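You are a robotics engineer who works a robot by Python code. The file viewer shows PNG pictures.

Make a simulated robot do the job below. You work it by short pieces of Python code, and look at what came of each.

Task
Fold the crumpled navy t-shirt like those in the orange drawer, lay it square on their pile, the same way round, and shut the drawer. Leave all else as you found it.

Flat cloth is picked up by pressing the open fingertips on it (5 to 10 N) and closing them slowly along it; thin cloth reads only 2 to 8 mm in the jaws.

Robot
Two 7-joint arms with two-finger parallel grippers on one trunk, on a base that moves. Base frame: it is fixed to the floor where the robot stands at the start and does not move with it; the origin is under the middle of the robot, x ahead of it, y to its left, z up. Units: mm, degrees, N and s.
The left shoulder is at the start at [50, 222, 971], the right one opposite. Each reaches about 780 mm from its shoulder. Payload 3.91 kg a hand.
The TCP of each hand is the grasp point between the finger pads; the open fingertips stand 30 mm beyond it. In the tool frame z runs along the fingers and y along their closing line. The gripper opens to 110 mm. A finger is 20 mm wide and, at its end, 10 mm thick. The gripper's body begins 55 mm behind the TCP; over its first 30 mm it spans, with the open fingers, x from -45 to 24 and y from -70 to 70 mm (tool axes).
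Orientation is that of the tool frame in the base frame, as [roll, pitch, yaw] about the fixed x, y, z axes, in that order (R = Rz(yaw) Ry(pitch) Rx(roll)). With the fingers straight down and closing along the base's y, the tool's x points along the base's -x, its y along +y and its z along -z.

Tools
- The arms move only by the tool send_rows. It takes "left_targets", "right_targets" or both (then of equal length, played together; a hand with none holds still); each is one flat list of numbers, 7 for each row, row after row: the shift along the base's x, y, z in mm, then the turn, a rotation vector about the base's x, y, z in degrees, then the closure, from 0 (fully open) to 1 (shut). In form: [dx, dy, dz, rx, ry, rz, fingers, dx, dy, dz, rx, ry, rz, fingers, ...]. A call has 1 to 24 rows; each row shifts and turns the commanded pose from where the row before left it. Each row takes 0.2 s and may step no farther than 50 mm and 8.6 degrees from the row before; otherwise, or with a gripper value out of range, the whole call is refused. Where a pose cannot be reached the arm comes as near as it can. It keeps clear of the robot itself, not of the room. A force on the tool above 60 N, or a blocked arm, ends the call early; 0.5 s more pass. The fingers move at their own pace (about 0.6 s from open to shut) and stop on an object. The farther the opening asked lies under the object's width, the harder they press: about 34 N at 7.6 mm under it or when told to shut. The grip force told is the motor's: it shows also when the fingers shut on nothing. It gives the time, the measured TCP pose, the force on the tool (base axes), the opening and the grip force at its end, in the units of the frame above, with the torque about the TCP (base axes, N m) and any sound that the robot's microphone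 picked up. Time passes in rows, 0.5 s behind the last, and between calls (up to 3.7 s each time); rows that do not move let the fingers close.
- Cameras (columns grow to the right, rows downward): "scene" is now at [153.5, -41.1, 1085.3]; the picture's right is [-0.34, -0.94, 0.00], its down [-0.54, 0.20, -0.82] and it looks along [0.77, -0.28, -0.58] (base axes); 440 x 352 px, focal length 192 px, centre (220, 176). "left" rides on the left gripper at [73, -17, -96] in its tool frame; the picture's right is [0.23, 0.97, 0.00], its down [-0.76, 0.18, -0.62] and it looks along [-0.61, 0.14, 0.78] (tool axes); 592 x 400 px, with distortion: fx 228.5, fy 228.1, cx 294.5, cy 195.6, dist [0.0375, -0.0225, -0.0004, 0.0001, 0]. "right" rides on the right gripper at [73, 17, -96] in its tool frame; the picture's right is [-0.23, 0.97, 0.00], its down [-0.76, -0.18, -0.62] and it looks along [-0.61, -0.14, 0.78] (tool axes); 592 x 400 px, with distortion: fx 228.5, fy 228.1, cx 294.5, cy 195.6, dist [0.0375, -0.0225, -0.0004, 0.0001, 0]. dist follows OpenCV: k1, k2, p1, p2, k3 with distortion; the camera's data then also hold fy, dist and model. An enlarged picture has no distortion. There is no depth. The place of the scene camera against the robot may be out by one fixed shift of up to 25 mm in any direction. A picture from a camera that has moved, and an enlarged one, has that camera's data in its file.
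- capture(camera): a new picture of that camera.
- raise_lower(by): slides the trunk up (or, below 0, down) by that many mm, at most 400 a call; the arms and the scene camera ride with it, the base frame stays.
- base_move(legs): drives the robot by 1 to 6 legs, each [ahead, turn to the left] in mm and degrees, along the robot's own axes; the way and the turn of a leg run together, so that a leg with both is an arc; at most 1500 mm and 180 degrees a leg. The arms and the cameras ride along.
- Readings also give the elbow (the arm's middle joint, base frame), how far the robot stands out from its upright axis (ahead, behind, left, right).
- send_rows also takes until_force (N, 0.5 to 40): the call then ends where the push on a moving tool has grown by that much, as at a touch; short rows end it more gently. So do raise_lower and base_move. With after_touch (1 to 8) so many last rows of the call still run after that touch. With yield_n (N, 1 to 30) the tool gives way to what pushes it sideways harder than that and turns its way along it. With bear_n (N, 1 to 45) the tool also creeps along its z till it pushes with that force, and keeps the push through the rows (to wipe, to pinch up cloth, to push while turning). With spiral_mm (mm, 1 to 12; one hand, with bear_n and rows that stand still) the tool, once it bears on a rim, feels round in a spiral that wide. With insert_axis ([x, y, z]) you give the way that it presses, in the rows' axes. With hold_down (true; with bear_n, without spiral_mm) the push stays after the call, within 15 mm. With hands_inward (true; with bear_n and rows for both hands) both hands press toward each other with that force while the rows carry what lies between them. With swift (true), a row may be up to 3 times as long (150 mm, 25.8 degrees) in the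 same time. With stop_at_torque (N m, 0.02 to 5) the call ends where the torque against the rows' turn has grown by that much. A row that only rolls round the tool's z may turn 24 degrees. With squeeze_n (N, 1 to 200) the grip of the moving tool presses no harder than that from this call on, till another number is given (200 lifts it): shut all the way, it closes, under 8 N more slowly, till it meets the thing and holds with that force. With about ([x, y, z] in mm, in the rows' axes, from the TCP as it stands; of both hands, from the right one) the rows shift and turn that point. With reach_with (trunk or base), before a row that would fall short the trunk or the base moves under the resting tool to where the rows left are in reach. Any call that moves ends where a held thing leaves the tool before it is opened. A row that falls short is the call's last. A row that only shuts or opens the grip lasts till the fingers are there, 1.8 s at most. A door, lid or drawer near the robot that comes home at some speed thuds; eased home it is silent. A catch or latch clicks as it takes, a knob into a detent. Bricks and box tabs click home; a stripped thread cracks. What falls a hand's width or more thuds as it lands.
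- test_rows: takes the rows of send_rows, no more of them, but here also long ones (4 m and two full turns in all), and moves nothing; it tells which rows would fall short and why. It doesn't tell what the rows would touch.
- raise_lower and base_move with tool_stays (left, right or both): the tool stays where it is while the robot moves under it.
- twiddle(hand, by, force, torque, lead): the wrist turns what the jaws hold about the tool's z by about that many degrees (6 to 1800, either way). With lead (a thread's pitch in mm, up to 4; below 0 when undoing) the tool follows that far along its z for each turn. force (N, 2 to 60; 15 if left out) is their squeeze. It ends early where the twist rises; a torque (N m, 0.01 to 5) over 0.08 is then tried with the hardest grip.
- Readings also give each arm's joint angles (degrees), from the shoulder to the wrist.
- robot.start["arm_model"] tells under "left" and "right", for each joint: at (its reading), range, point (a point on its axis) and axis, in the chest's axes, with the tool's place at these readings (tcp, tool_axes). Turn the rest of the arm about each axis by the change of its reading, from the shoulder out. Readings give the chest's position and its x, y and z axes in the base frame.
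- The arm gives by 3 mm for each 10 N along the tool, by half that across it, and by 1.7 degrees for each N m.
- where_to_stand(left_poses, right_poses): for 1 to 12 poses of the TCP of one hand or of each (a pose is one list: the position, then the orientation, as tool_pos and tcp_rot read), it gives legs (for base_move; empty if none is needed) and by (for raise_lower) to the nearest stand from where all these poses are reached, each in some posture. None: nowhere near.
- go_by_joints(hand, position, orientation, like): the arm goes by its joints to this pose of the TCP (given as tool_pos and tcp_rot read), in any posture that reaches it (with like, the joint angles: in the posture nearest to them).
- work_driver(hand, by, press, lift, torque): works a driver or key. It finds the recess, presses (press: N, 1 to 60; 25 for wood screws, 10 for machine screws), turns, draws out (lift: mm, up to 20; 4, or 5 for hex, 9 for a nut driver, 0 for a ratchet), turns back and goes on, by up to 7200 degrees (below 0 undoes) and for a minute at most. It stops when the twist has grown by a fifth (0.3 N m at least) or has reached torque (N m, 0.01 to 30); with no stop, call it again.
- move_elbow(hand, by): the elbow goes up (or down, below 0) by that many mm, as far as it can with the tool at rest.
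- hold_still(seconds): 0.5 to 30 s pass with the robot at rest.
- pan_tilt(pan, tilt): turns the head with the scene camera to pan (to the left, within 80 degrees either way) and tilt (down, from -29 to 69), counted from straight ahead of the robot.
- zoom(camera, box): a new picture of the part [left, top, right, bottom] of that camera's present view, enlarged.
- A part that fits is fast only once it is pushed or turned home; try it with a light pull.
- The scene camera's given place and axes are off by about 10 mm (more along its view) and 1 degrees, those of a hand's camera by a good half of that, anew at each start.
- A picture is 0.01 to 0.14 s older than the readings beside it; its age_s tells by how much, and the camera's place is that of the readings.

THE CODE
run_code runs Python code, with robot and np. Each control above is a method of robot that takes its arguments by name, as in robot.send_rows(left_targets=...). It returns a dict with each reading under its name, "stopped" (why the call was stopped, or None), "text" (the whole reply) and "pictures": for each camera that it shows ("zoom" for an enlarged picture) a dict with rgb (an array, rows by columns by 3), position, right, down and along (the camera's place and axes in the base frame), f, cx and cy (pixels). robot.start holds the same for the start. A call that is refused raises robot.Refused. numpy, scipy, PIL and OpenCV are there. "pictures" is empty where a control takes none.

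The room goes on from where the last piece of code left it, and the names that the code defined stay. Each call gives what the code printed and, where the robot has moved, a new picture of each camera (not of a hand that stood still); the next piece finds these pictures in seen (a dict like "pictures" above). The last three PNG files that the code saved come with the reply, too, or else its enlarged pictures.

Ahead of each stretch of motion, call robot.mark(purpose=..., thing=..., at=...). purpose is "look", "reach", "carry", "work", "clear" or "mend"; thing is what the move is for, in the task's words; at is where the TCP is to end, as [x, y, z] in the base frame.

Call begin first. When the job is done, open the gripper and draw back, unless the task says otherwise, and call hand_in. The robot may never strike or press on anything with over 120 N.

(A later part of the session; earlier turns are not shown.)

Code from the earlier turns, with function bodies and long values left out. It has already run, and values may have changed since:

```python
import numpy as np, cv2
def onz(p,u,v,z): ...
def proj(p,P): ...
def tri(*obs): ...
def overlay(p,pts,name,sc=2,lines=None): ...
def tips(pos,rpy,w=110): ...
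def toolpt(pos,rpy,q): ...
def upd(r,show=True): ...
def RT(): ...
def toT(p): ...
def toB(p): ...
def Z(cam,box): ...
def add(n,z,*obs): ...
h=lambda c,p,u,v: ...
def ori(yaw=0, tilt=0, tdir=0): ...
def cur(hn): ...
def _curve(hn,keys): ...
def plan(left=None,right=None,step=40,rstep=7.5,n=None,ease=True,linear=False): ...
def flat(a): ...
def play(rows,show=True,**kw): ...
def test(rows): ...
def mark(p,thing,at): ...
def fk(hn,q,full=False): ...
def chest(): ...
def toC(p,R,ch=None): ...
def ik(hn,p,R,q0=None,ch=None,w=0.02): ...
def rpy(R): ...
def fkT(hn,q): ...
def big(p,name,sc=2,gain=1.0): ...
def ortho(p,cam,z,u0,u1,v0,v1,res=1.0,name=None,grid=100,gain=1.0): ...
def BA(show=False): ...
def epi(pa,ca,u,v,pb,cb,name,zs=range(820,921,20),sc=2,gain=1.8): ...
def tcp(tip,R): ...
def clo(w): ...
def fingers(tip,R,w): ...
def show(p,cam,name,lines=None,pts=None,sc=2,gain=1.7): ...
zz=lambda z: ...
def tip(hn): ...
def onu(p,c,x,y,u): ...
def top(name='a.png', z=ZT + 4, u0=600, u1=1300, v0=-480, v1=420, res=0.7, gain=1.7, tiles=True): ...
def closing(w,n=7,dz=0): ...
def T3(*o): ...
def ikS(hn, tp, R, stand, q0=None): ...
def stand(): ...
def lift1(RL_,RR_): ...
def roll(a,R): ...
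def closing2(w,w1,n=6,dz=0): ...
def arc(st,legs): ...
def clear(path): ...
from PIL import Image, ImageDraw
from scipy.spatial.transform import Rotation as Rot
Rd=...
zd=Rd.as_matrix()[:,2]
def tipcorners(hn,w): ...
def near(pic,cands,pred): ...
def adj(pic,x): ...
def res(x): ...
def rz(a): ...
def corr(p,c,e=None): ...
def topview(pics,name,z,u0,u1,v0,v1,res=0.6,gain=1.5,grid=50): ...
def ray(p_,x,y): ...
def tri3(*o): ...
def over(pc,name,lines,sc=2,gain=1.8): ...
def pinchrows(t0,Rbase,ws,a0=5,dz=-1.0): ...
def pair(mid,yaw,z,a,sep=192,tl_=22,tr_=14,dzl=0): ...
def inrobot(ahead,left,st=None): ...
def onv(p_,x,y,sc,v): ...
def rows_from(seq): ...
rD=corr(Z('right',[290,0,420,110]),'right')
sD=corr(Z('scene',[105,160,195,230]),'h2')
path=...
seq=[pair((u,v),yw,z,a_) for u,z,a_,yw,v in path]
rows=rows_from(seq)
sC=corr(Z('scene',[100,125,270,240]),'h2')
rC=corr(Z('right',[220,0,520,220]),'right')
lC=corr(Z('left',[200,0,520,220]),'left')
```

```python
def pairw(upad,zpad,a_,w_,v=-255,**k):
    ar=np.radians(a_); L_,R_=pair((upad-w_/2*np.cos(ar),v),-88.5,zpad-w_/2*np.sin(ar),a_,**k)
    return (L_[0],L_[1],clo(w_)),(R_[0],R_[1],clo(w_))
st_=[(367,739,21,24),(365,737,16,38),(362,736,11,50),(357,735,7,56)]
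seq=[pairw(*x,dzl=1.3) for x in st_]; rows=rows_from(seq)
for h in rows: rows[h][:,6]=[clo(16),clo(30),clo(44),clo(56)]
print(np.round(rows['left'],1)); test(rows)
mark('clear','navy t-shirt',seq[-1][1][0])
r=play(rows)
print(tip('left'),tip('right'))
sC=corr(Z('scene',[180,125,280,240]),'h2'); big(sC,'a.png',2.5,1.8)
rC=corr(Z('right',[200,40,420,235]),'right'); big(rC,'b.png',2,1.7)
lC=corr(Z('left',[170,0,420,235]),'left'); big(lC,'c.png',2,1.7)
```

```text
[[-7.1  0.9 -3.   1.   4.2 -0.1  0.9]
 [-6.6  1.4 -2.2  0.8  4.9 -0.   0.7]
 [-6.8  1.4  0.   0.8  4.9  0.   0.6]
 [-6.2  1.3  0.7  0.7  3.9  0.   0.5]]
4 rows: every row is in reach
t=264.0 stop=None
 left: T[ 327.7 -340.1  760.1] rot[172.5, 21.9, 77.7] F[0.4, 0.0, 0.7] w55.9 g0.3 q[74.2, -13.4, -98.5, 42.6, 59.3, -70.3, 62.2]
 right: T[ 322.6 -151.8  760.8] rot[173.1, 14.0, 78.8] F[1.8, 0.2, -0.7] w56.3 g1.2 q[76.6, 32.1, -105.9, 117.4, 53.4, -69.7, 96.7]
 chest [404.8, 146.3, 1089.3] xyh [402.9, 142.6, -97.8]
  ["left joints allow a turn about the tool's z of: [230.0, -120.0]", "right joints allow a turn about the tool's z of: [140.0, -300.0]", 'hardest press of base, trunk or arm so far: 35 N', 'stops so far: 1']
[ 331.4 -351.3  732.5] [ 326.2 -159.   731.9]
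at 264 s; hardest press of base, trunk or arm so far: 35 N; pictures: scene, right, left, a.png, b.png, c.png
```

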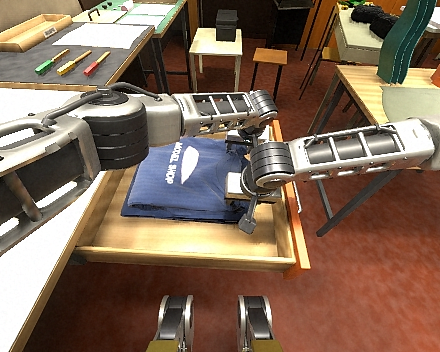

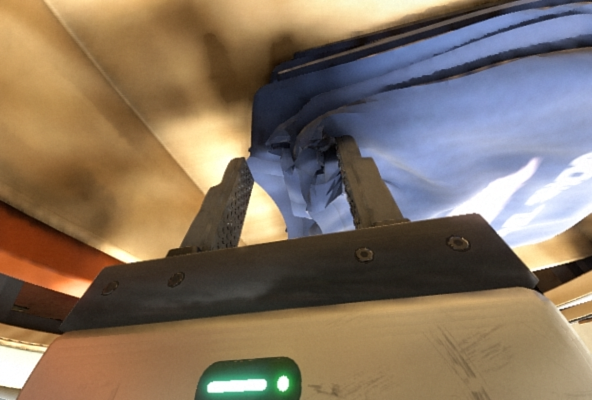

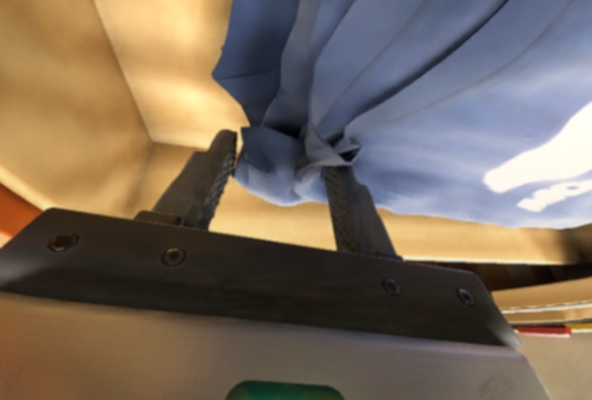

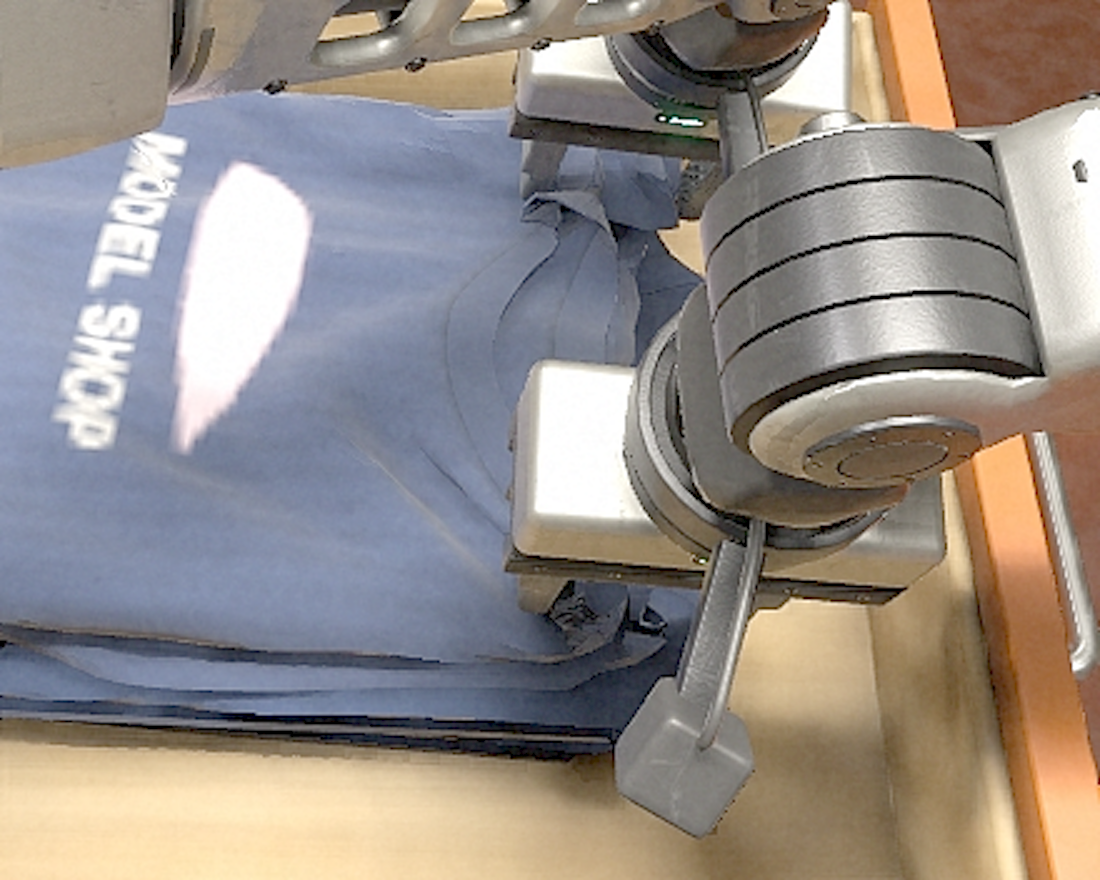

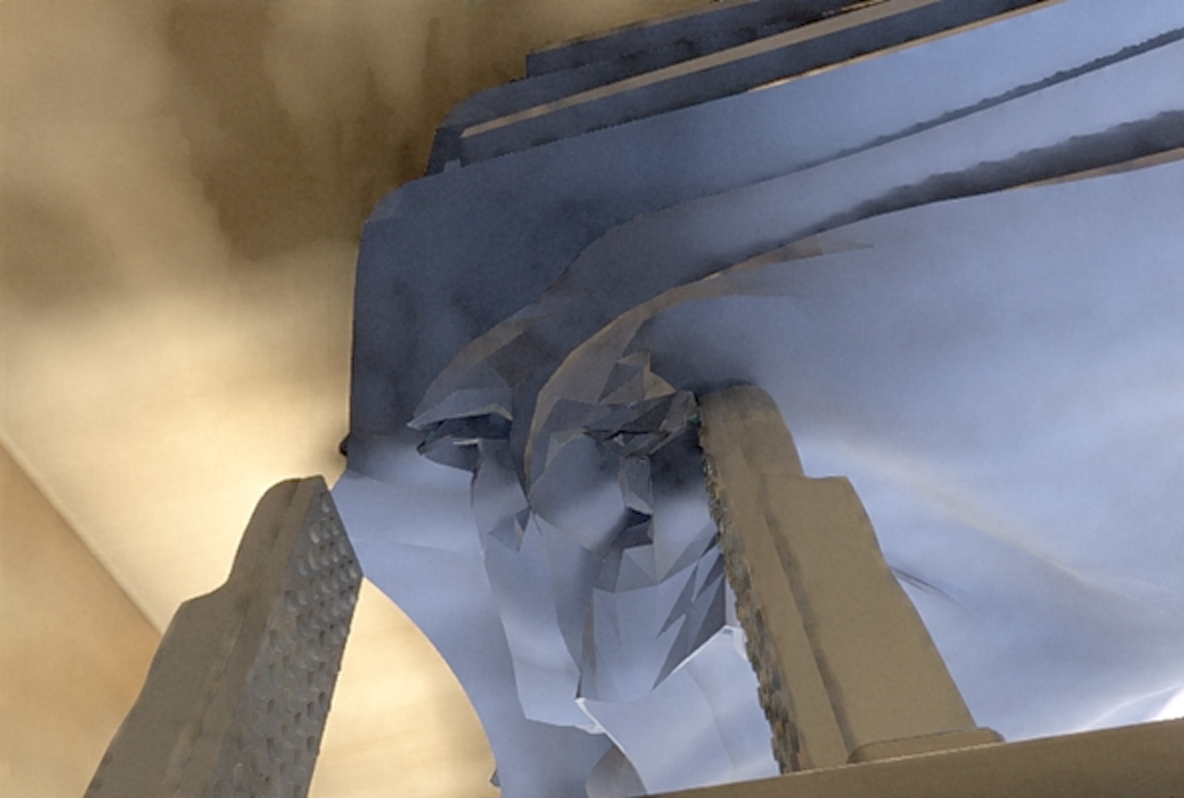

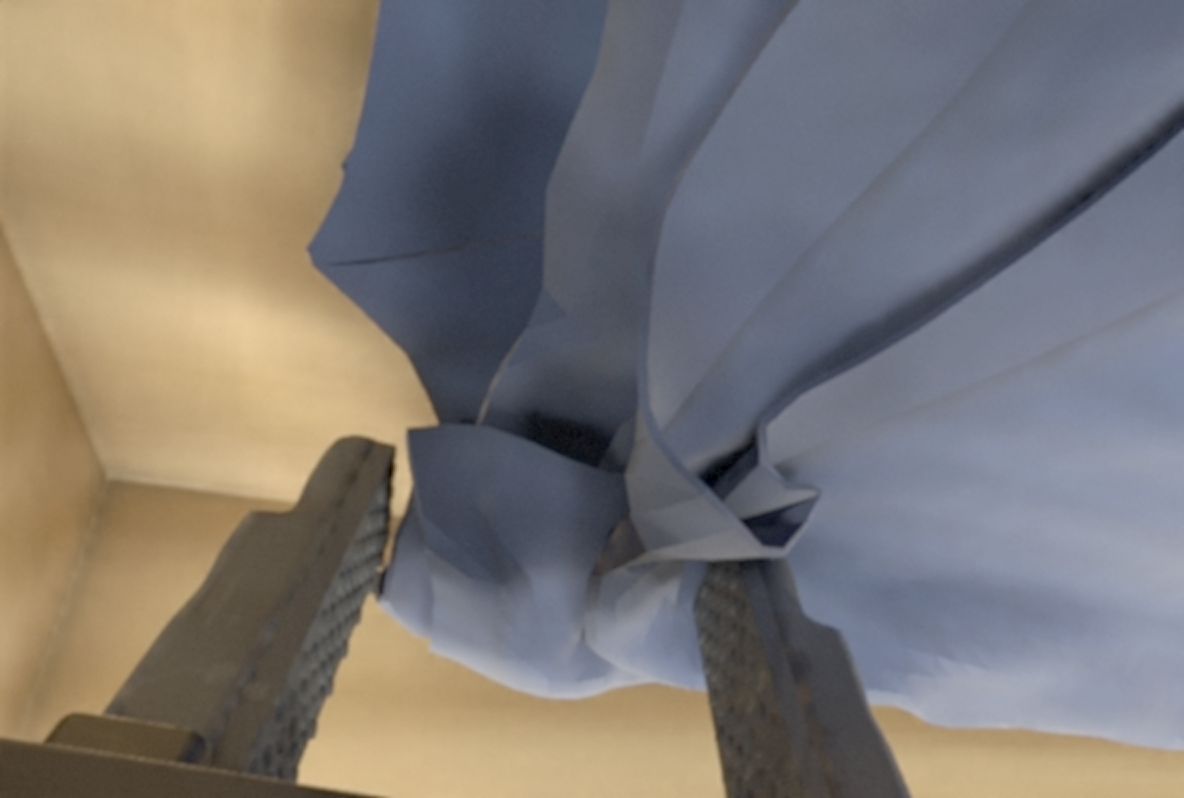

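```python
st_=[(349,733,5,54),(340,731,3,52),(331,730,1,50),(322,729,0,48),(314,729,0,46),(308,732,0,46),(306,745,0,46),(312,768,0,46),(324,790,0,46),(332,800,0,46)]
seq=[pairw(*x,dzl=1.3) for x in st_]; rows=rows_from(seq)
test(rows)
mark('work','navy t-shirt shoulders',seq[4][1][0])
r=play(rows)
print(tip('left'),tip('right'))
sC=corr(Z('scene',[110,125,280,240]),'h2'); big(sC,'a.png',2.5,1.8)
rC=corr(Z('right',[220,10,420,200]),'right'); big(rC,'b.png',2,1.7)
lC=corr(Z('left',[220,0,420,190]),'left'); big(lC,'c.png',2,1.7)
```

```text
10 rows: every row is in reach
t=267.1 stop=None
 left: T[ 310.7 -339.7  829.5] rot[-179.9, 21.8, 80.2] F[-1.1, 0.4, 0.8] w47.2 g0.0 q[80.6, -8.7, -92.7, 53.1, 63.6, -73.2, 64.6]
 right: T[ 306.3 -151.1  828.1] rot[179.9, 14.1, 80.1] F[-2.1, 0.3, -1.1] w45.6 g0.1 q[85.7, 32.4, -102.0, 122.6, 64.8, -81.0, 95.7]
 chest [404.7, 146.2, 1089.8] xyh [402.9, 142.6, -97.8]
  ["left joints allow a turn about the tool's z of: [240.0, -110.0]", "right joints allow a turn about the tool's z of: [100.0, -280.0]", 'hardest press of base, trunk or arm so far: 35 N', 'stops so far: 1']
[ 310.9 -350.9  801.6] [ 306.5 -158.4  799. ]
at 267 s; hardest press of base, trunk or arm so far: 35 N; pictures: scene, right, left, a.png, b.png, c.png
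```

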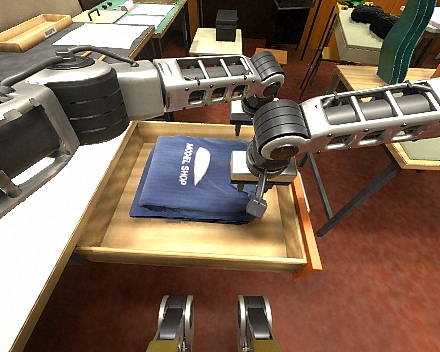

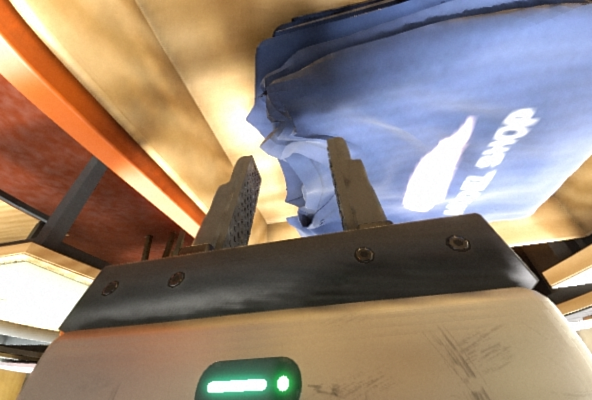

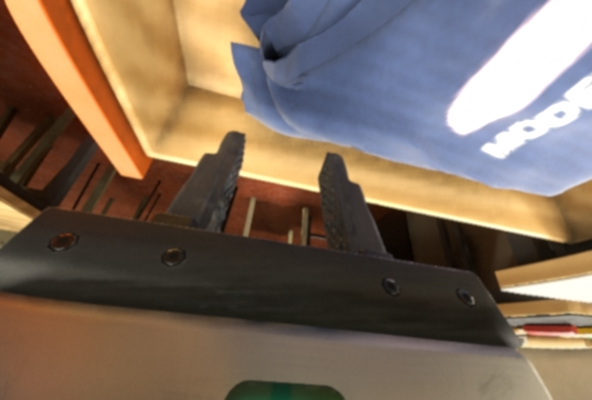

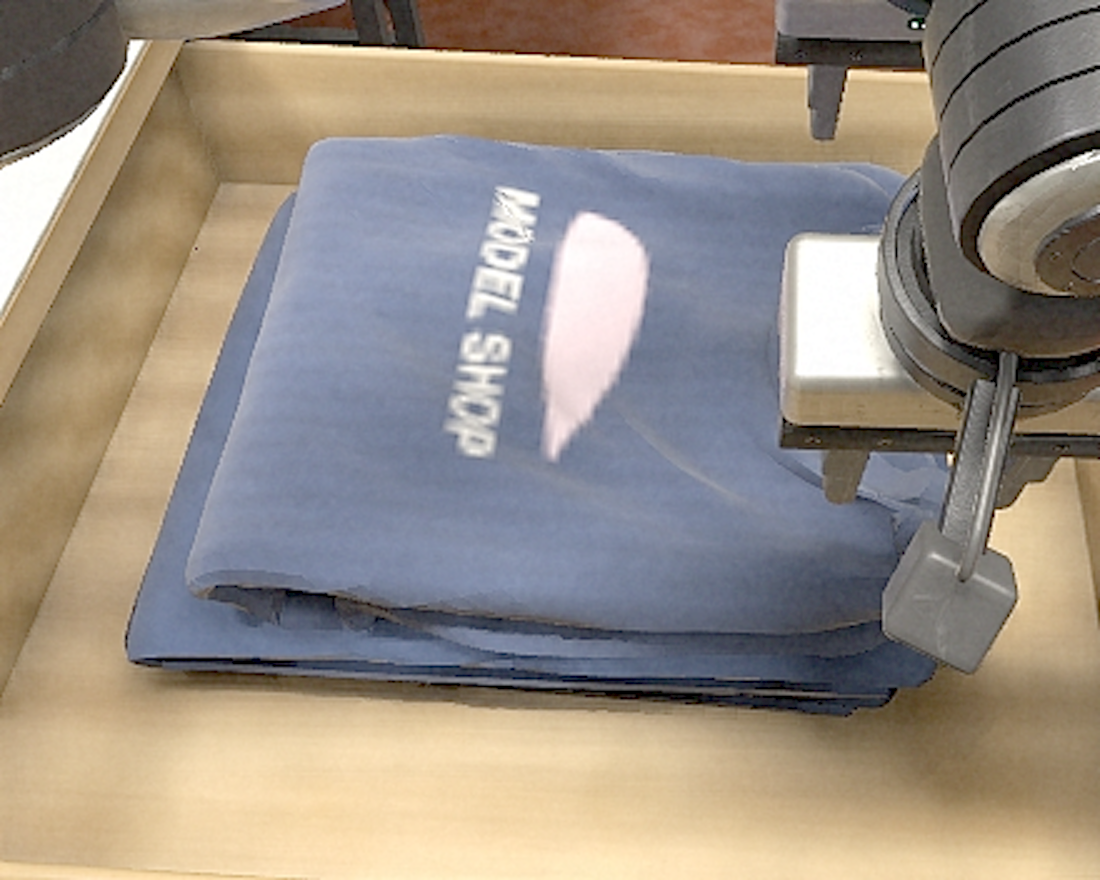

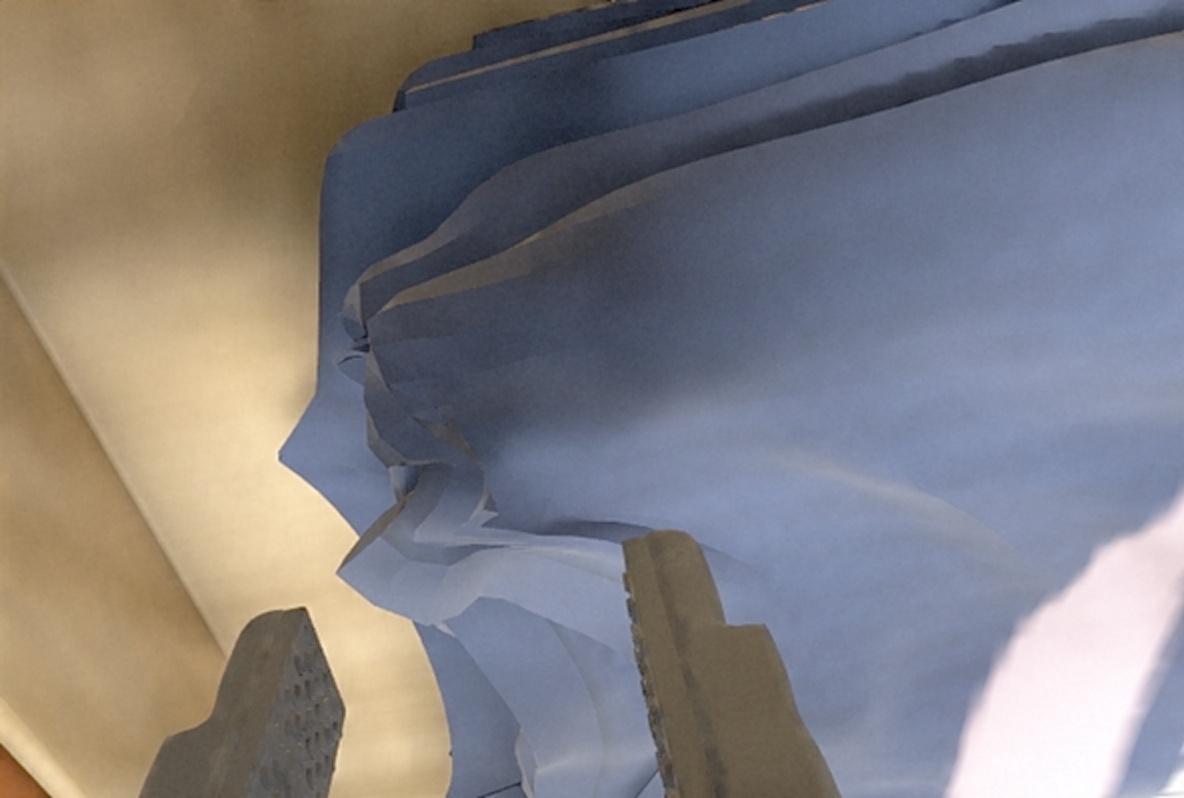

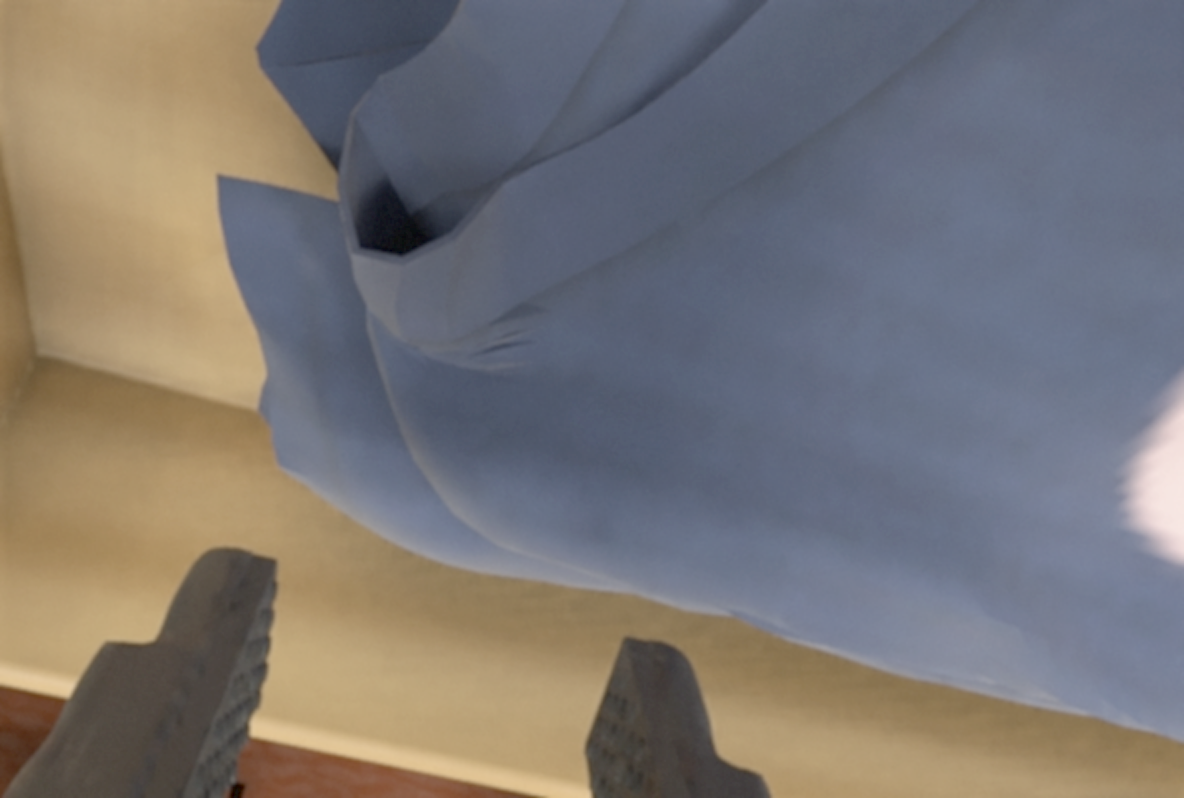

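```python
rD=corr(Z('right',[240,0,592,240]),'right'); lD=corr(Z('left',[220,0,592,230]),'left')
big(rD,'b.png',2,1.4); big(lD,'c.png',2,1.4)
rF=corr(seen['right'],'right'); lF=corr(seen['left'],'left')
ims=[topview([p_],'a.png',z_,220,680,-440,-80,res=0.75,gain=g,grid=20) for p_,g,z_ in ((sC,1.7,740),(rD,1.4,740),(lD,1.4,740))]
im=Image.new('RGB',(ims[0].width*3,ims[0].height))
for i,x in enumerate(ims): im.paste(x,(i*x.width,0))
im.save('a.png')
print('pile',[np.round(toT(onz(sC,x/2.5,y/2.5,716))) for x,y in ((126,655),(292,195))], np.round(toT(onz(rC,279/2,456/2,711))),np.round(toT(onz(lC,257/2,48/2,711))))
```

```text
pile [array([ 606., -111.,  716.]), array([ 610., -375.,  716.])] [ 261. -180.  711.] [ 265. -325.  711.]
at 267 s; hardest press of base, trunk or arm so far: 35 N; pictures: b.png, c.png, a.png
```

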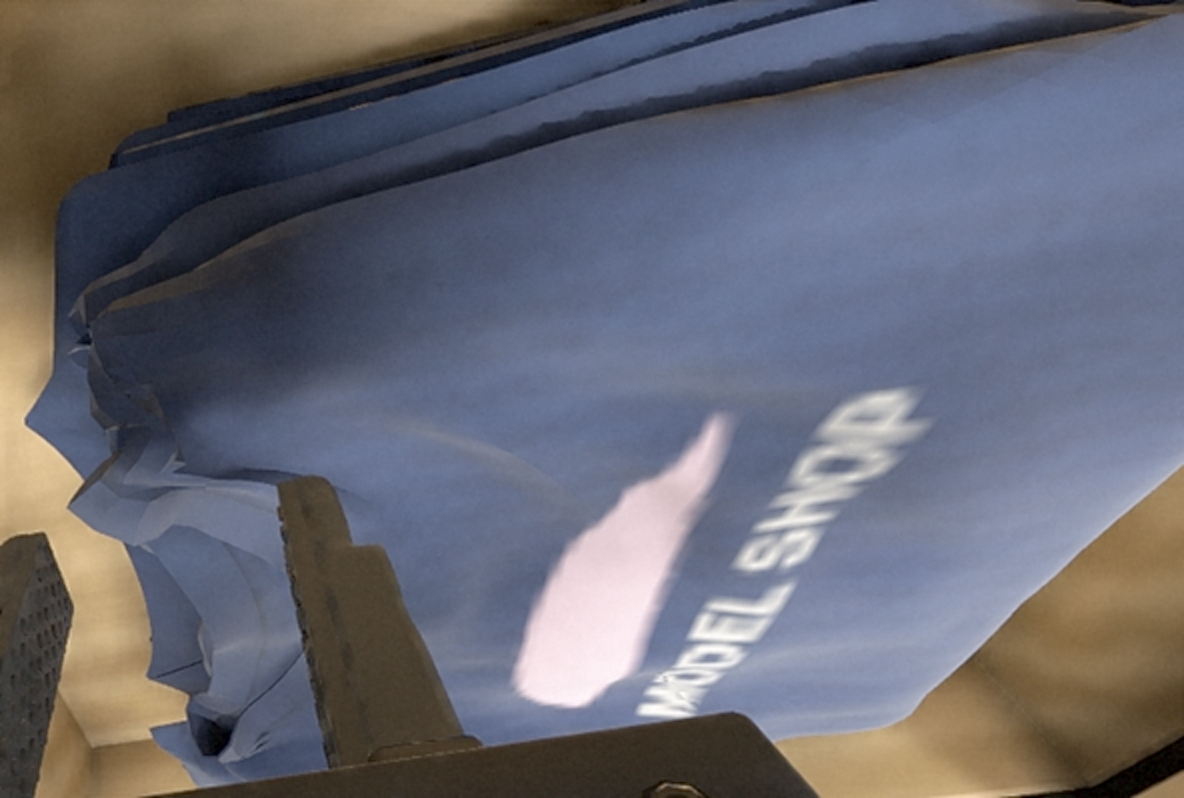

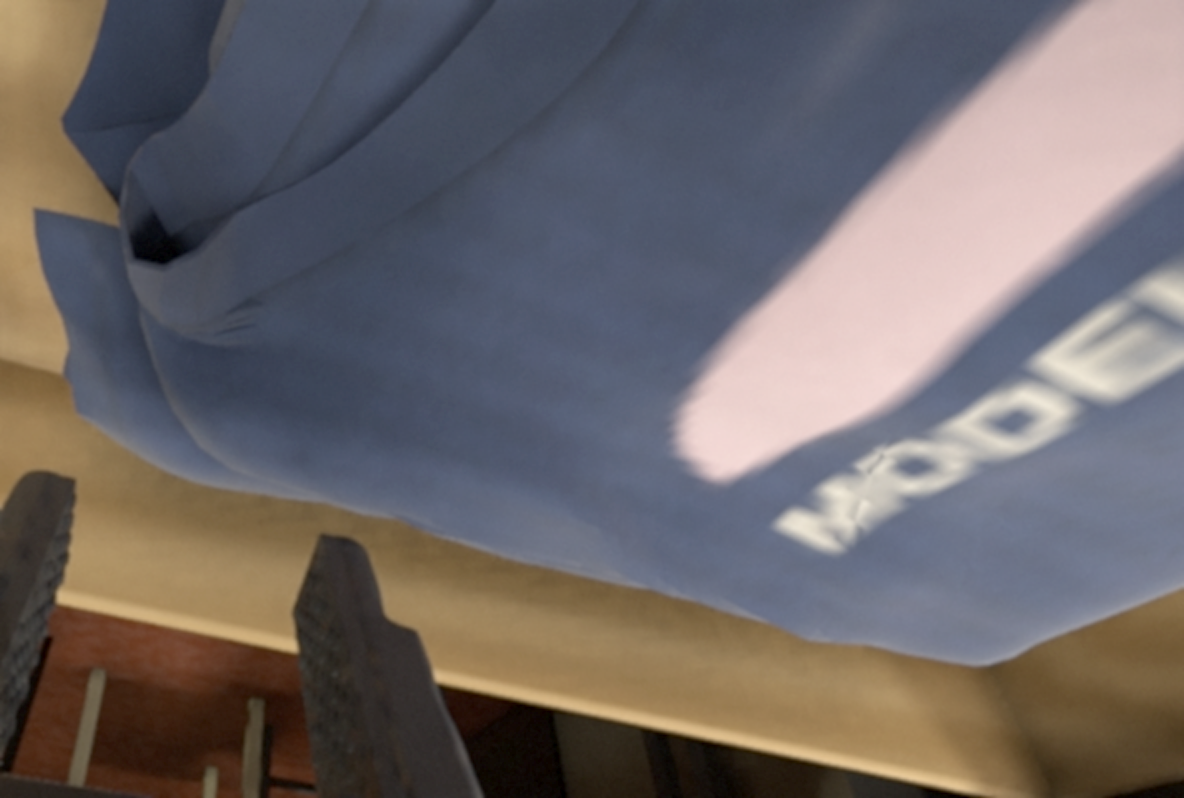

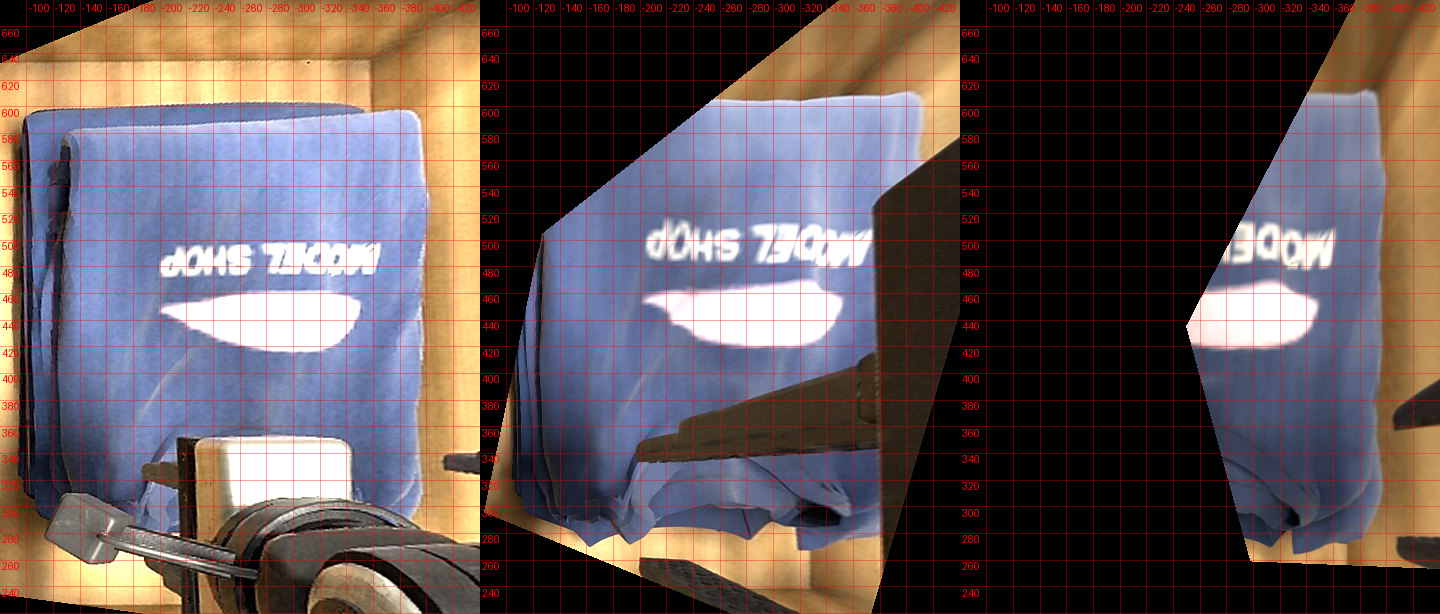

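```python
print('P',tri3((sC,460,457,2.5),(rD,912,390,2)),'pink tip',tri3((sC,553,461,2.5),(rD,725,412,2)))
print('M',tri3((sC,497,187,2.5),(lD,838,552,2)),tri3((sC,540,193,2.5),(lD,772,525,2),(rD,638,712,2)))
print('far fold corner',tri3((sC,317,143,2.5),(lD,985,664,2),(rD,905,717,2)))
print('far side bump',tri3((sC,445,136,2.5),(lD,805,638,2)))
print('hem corner',tri3((lD,35,209,2),(rD,151,730,2)))
rE=corr(Z('right',[265,170,345,240]),'right'); lE=corr(Z('left',[220,10,320,130]),'left')
big(rE,'a.png',2,1.5); big(lE,'b.png',2,1.6)
sE=corr(Z('scene',[60,110,160,200]),'h2'); big(sE,'c.png',2,1.6)
```

```text
P (array([ 480.1, -184.6,  762.2]), [1.0, 1.0]) pink tip (array([ 444.2, -188.4,  755.3]), [0.2, 0.2])
M (array([ 494. , -352.5,  750.2]), [0.4, 0.4]) (array([ 474.4, -353. ,  746.1]), [1.6, 0.9, 1.7])
far fold corner (array([ 590.5, -379.9,  750. ]), [1.0, 1.0, 1.6])
far side bump (array([ 527. , -390.2,  748.7]), [0.0, 0.0])
hem corner (array([ 264. , -335.4,  730.6]), [1.0, 1.0])
at 267 s; hardest press of base, trunk or arm so far: 35 N; pictures: a.png, b.png, c.png
```

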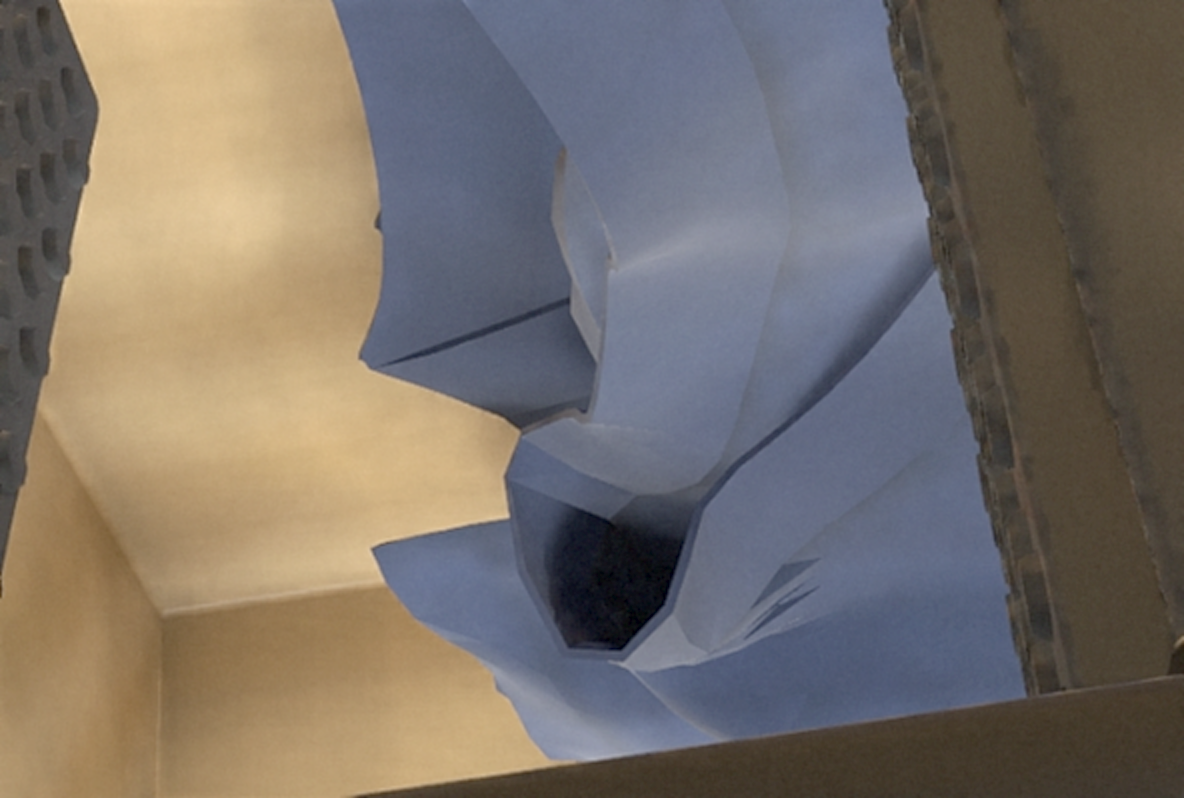

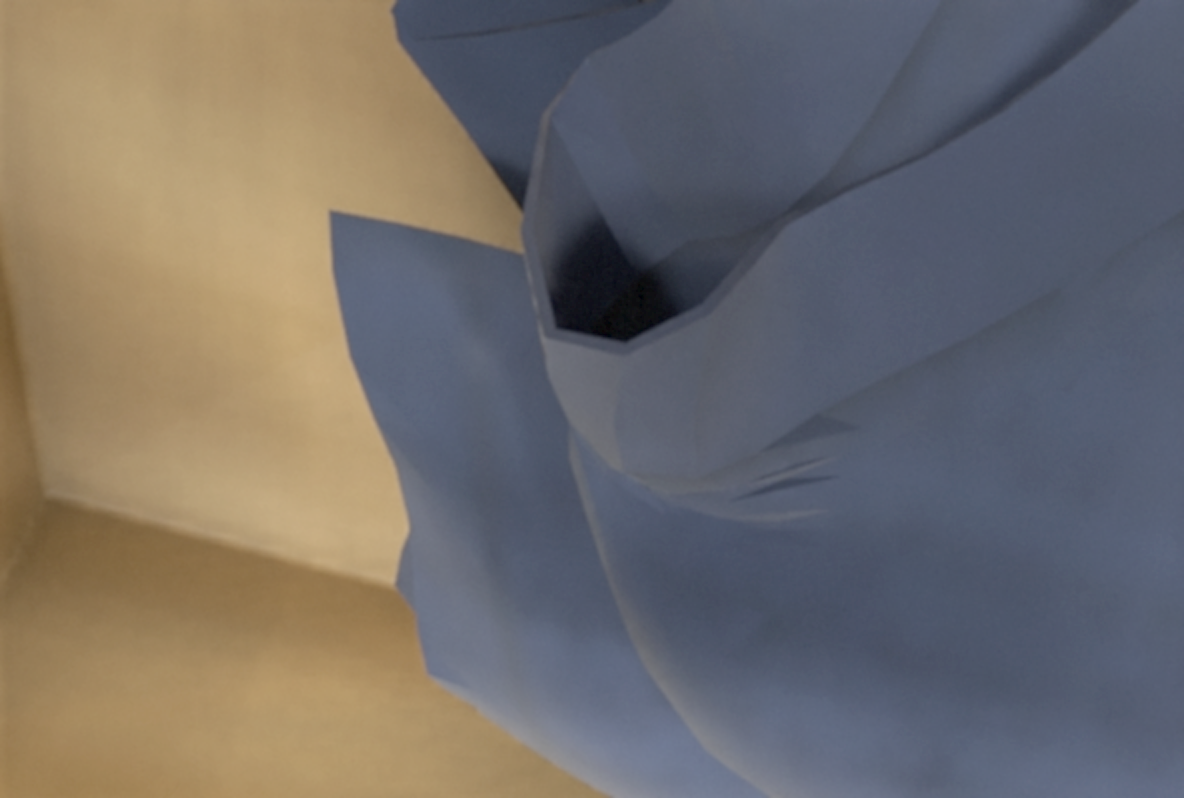

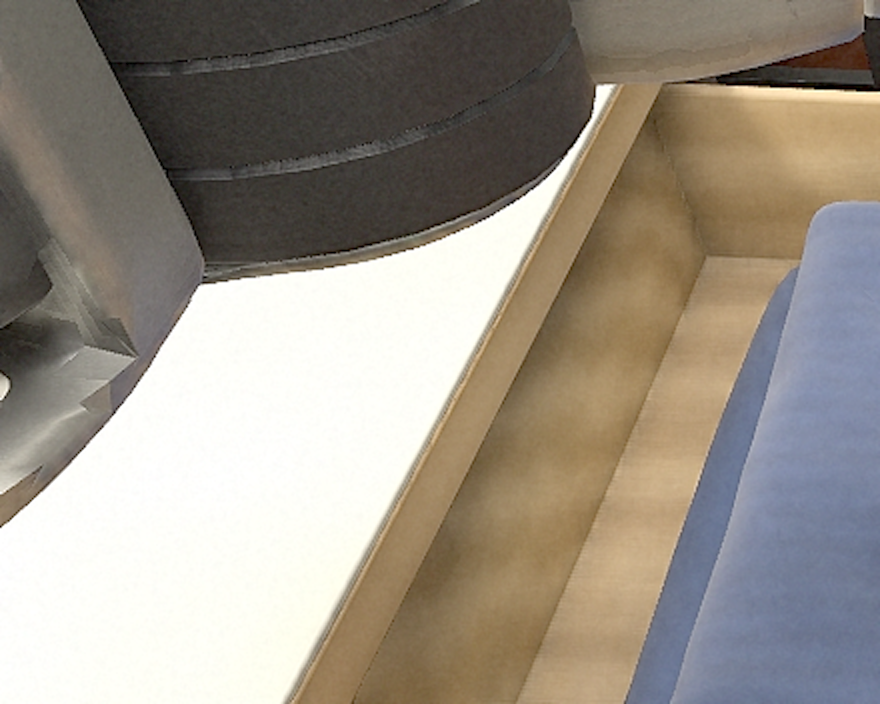

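```python
print(tri3((rE,565,655,2),(lE,548,333,2)),tri3((rE,622,657,2),(lE,627,349,2)),tri3((rE,508,478,2),(lE,548,113,2)),tri3((rE,810,565,2),(lE,850,428,2)))
sF=corr(seen['scene'],'h2')
print('face top',np.round(toT(onz(sF,321.5,269,785))),np.round(toT(onz(sF,312,269,785))))
def LH(u,v,z,tilt,w_,a_=0):
    R_=Rot.from_euler('z',-88.5,degrees=True)*roll(a_,ori(0,tilt,0)); return (tcp(np.array([u,v,z],float),R_),R_,clo(w_) if w_>0 else 1.0)
Lp=[LH(324,-341,776,20,6),LH(317,-335,751,18,6),LH(300,-333,743,18,6),LH(283,-333,739,18,6),LH(270,-333,740,18,6),LH(272,-330,770,18,6),LH(340,-290,815,16,30),LH(440,-215,810,12,50),LH(488,-188,780,8,50),LH(495,-185,750,8,50),LH(495,-185,734,8,50)]
Rk=lambda a_: Rot.from_euler('z',-88.5,degrees=True)*roll(a_,ori(0,14,0))
barN=np.array([145,-205,715.5])
Rp=[(np.array([245,-158,862.]),Rk(20),0.62),(np.array([140,-175,852.]),Rk(45),0.68),(np.array([78,-183,795.]),Rd,0.70),(barN-zd*80,Rd,0.70)]
rowsR=plan(right=Rp,step=30); test(rowsR)
rowsL=plan(left=Lp,step=18); test(rowsL); print(len(rowsL['left']),len(rowsR['right']))
print(np.round(rowsL['left'][:,[0,1,2,6]],1))
```

```text
(array([ 288.1, -326.8,  753.5]), [0.8, 0.8]) (array([ 295.2, -324.7,  756. ]), [0.7, 0.7]) (array([ 283.8, -319.6,  732.5]), [0.8, 0.8]) (array([ 318. , -335.4,  740.8]), [0.7, 0.7])
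face top [180.   4. 785.] [198.   5. 785.]
12 rows: every row is in reach
29 rows: every row is in reach
29 12
[[  6.3   1.6  -6.6   0.7]
 [  7.5   3.5 -14.    0.9]
 [ -0.4   3.9 -16.    0.9]
 [ -5.4   3.9 -14.1   0.9]
 [-14.6   4.7  -6.9   0.9]
 [-15.6   3.1  -4.2   0.9]
 [-14.9   3.    1.1   0.9]
 [  1.    1.1  15.7   0.9]
 [  2.2   2.   16.7   0.9]
 [  7.3   3.   11.6   0.9]
 [ 12.7   4.1  11.    0.9]
 [ 15.9   4.9   9.5   0.8]
 [ 17.1   5.4   6.9   0.8]
 [ 16.2   5.5   3.4   0.7]
 [ 14.3   5.8   0.2   0.7]
 [ 14.6   6.7  -0.2   0.7]
 [ 15.    7.4  -0.3   0.7]
 [ 15.2   7.7  -0.5   0.6]
 [ 15.2   7.7  -0.7   0.6]
 [ 15.1   7.3  -0.8   0.6]
 [ 14.8   6.6  -1.    0.6]
 [ 14.4   5.5  -1.2   0.5]
 [ 15.9   5.1  -4.3   0.5]
 [ 16.    4.6  -8.    0.5]
 [ 13.    3.5 -10.2   0.5]
 [  7.3   1.7 -11.5   0.5]
 [  4.6   1.  -16.5   0.5]
 [  0.8   0.2 -16.7   0.5]
 [  0.    0.   -8.2   0.5]]
at 267 s; hardest press of base, trunk or arm so far: 35 N; pictures: scene
```

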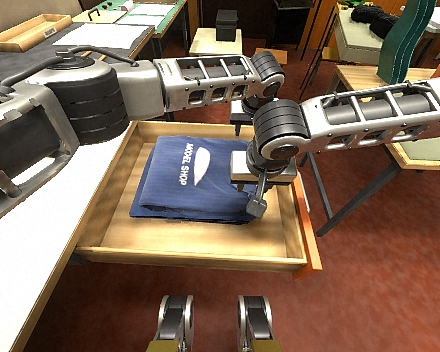

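```python
Lp=[LH(326,-340,778,20,6),LH(320,-330,750,18,6),LH(303,-328,743,18,6),LH(286,-328,738,18,6),LH(272,-328,738,18,6),LH(272,-326,765,18,6),LH(310,-305,805,17,20)]
rowsL=plan(left=Lp,step=15); n=len(rowsL['left']); rowsR=plan(right=Rp,n=n)
rows={'left':rowsL['left'],'right':rowsR['right']}; print(n); test(rows)
mark('work','navy t-shirt collar',Lp[4][0])
r=play(rows)
sC=corr(Z('scene',[110,125,280,240]),'h2'); big(sC,'a.png',2.5,1.7)
lC=corr(Z('left',[220,0,420,190]),'left'); big(lC,'c.png',2,1.6)
```

```text
15
15 rows: every row is in reach
t=270.9 stop=None
 left: T[ 310.3 -296.1  833.6] rot[-179.9, 17.0, 80.1] F[-1.7, -0.4, -0.4] w21.0 g0.1 q[80.2, -4.8, -91.0, 64.5, 65.3, -79.5, 69.9]
 right: T[  77.3 -184.7  754. ] rot[119.0, 7.5, 65.9] F[0.2, 1.5, 0.9] w33.6 g0.1 q[45.4, 76.8, -85.6, 88.3, 165.1, -46.0, -36.6]
 chest [404.8, 146.1, 1090.3] xyh [402.9, 142.6, -97.8]
  ["left joints allow a turn about the tool's z of: [240.0, -130.0]", "right joints allow a turn about the tool's z of: [200.0, -140.0]", 'hardest press of base, trunk or arm so far: 35 N', 'stops so far: 1']
at 271 s; hardest press of base, trunk or arm so far: 35 N; pictures: scene, right, left, a.png, c.png
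```

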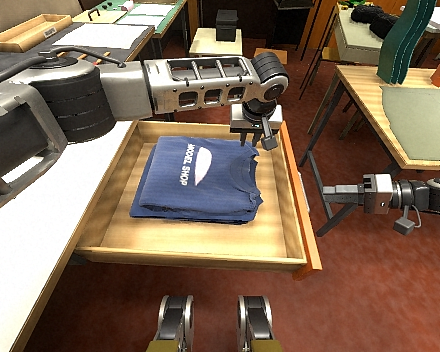

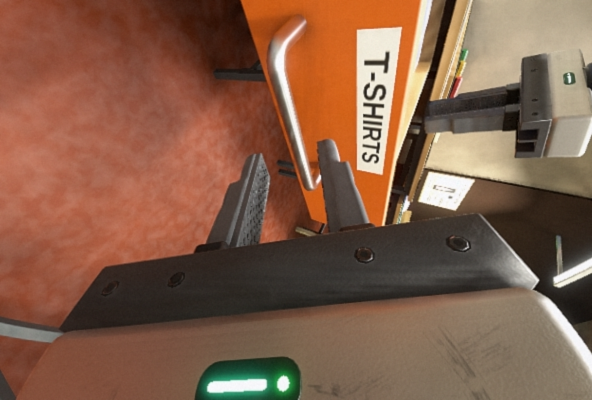

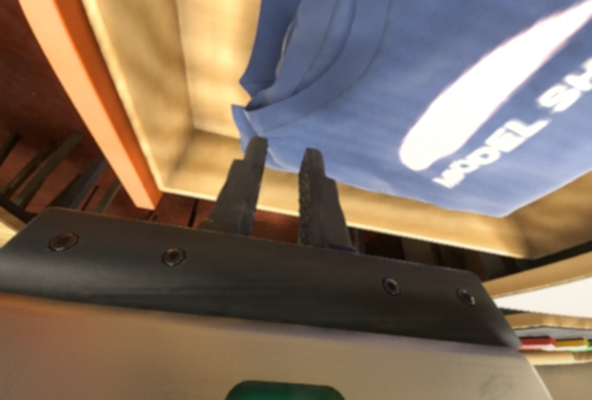

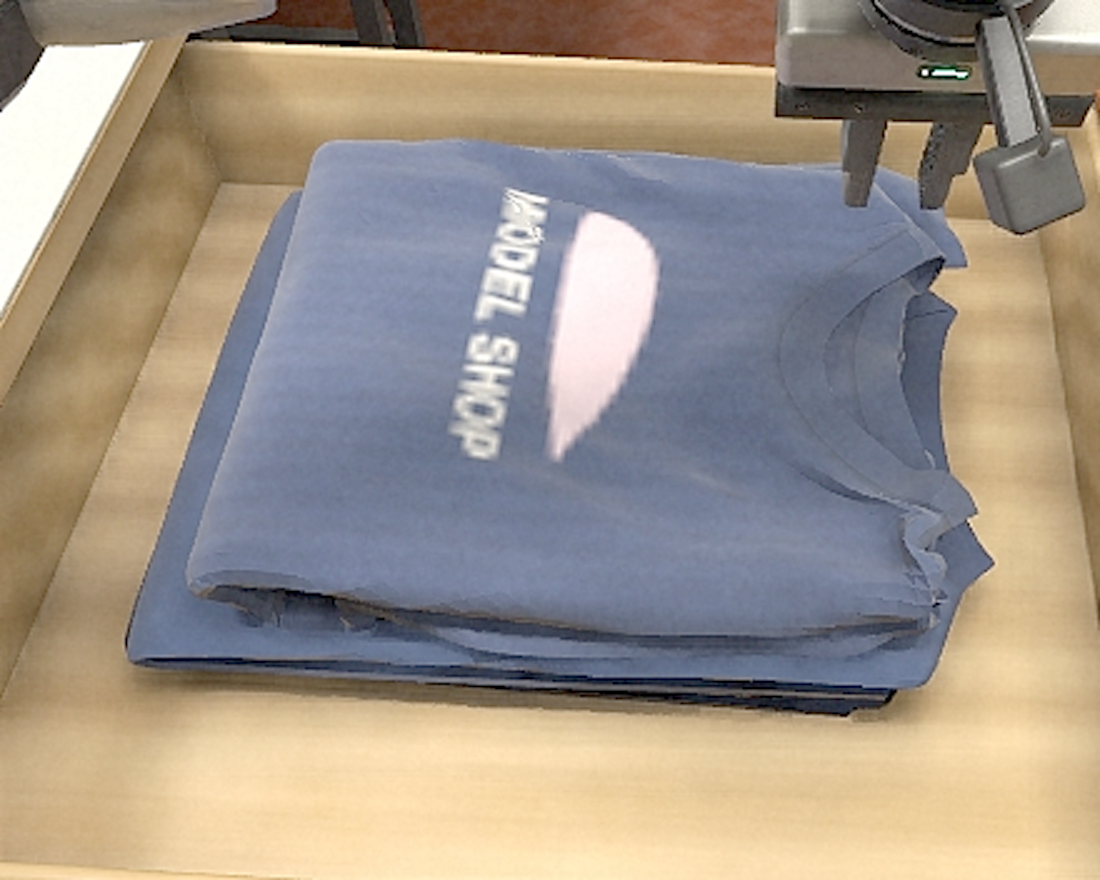

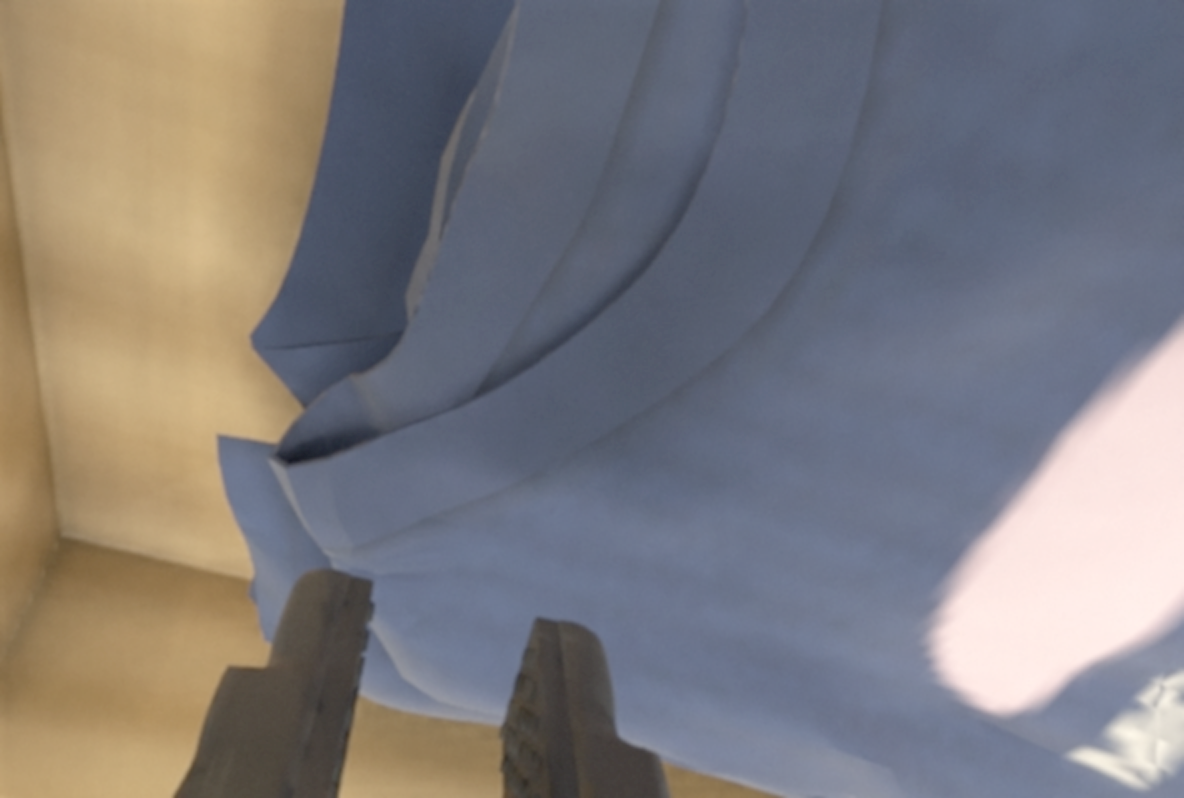

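```python
Lp=[LH(390,-255,815,14,40),LH(470,-197,795,10,52),LH(497,-183,760,8,52),LH(499,-181,734,8,52)]
rows=plan(left=Lp,step=24)
up=plan(left=[LH(310,-305,805,17,20)],n=1)  # only for the shape of a row
Rpat=Lp[-1][1]
rise=np.array([[0,0,0,0,0,0,clo(52)],[0,0,14,0,0,0,clo(52)],[3,5,30,0,0,0,clo(52)],[6,12,32,0,0,0,clo(52)],[4,8,16,0,0,0,clo(52)]],float)
rows={'left':np.vstack([rows['left'],rise])}; test(rows)
mark('work','navy t-shirt',Lp[-1][0])
r=play(rows)
sG=corr(Z('scene',[110,125,280,240]),'h2'); big(sG,'a.png',2.5,1.7)
lG=corr(Z('left',[60,0,460,230]),'left'); big(lG,'c.png',2,1.6)
```

```text
18 rows: every row is in reach
t=274.9 stop=None
 left: T[ 506.6 -150.   856.3] rot[-179.8, 8.0, 80.5] F[-3.0, -1.7, -0.4] w51.7 g0.1 q[81.3, 40.3, -89.6, 121.1, 73.7, -87.2, 79.6]
 right: T[  77.3 -184.6  754. ] rot[119.0, 7.5, 65.9] F[0.0, 1.3, 0.6] w33.6 g0.0 q[45.2, 76.9, -85.2, 88.5, 164.8, -46.0, -36.3]
 chest [404.7, 146.2, 1089.1] xyh [402.9, 142.6, -97.8]
  ["left joints allow a turn about the tool's z of: [250.0, -100.0]", 'hardest press of base, trunk or arm so far: 35 N', 'stops so far: 1']
at 275 s; hardest press of base, trunk or arm so far: 35 N; pictures: scene, left, a.png, c.png
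```

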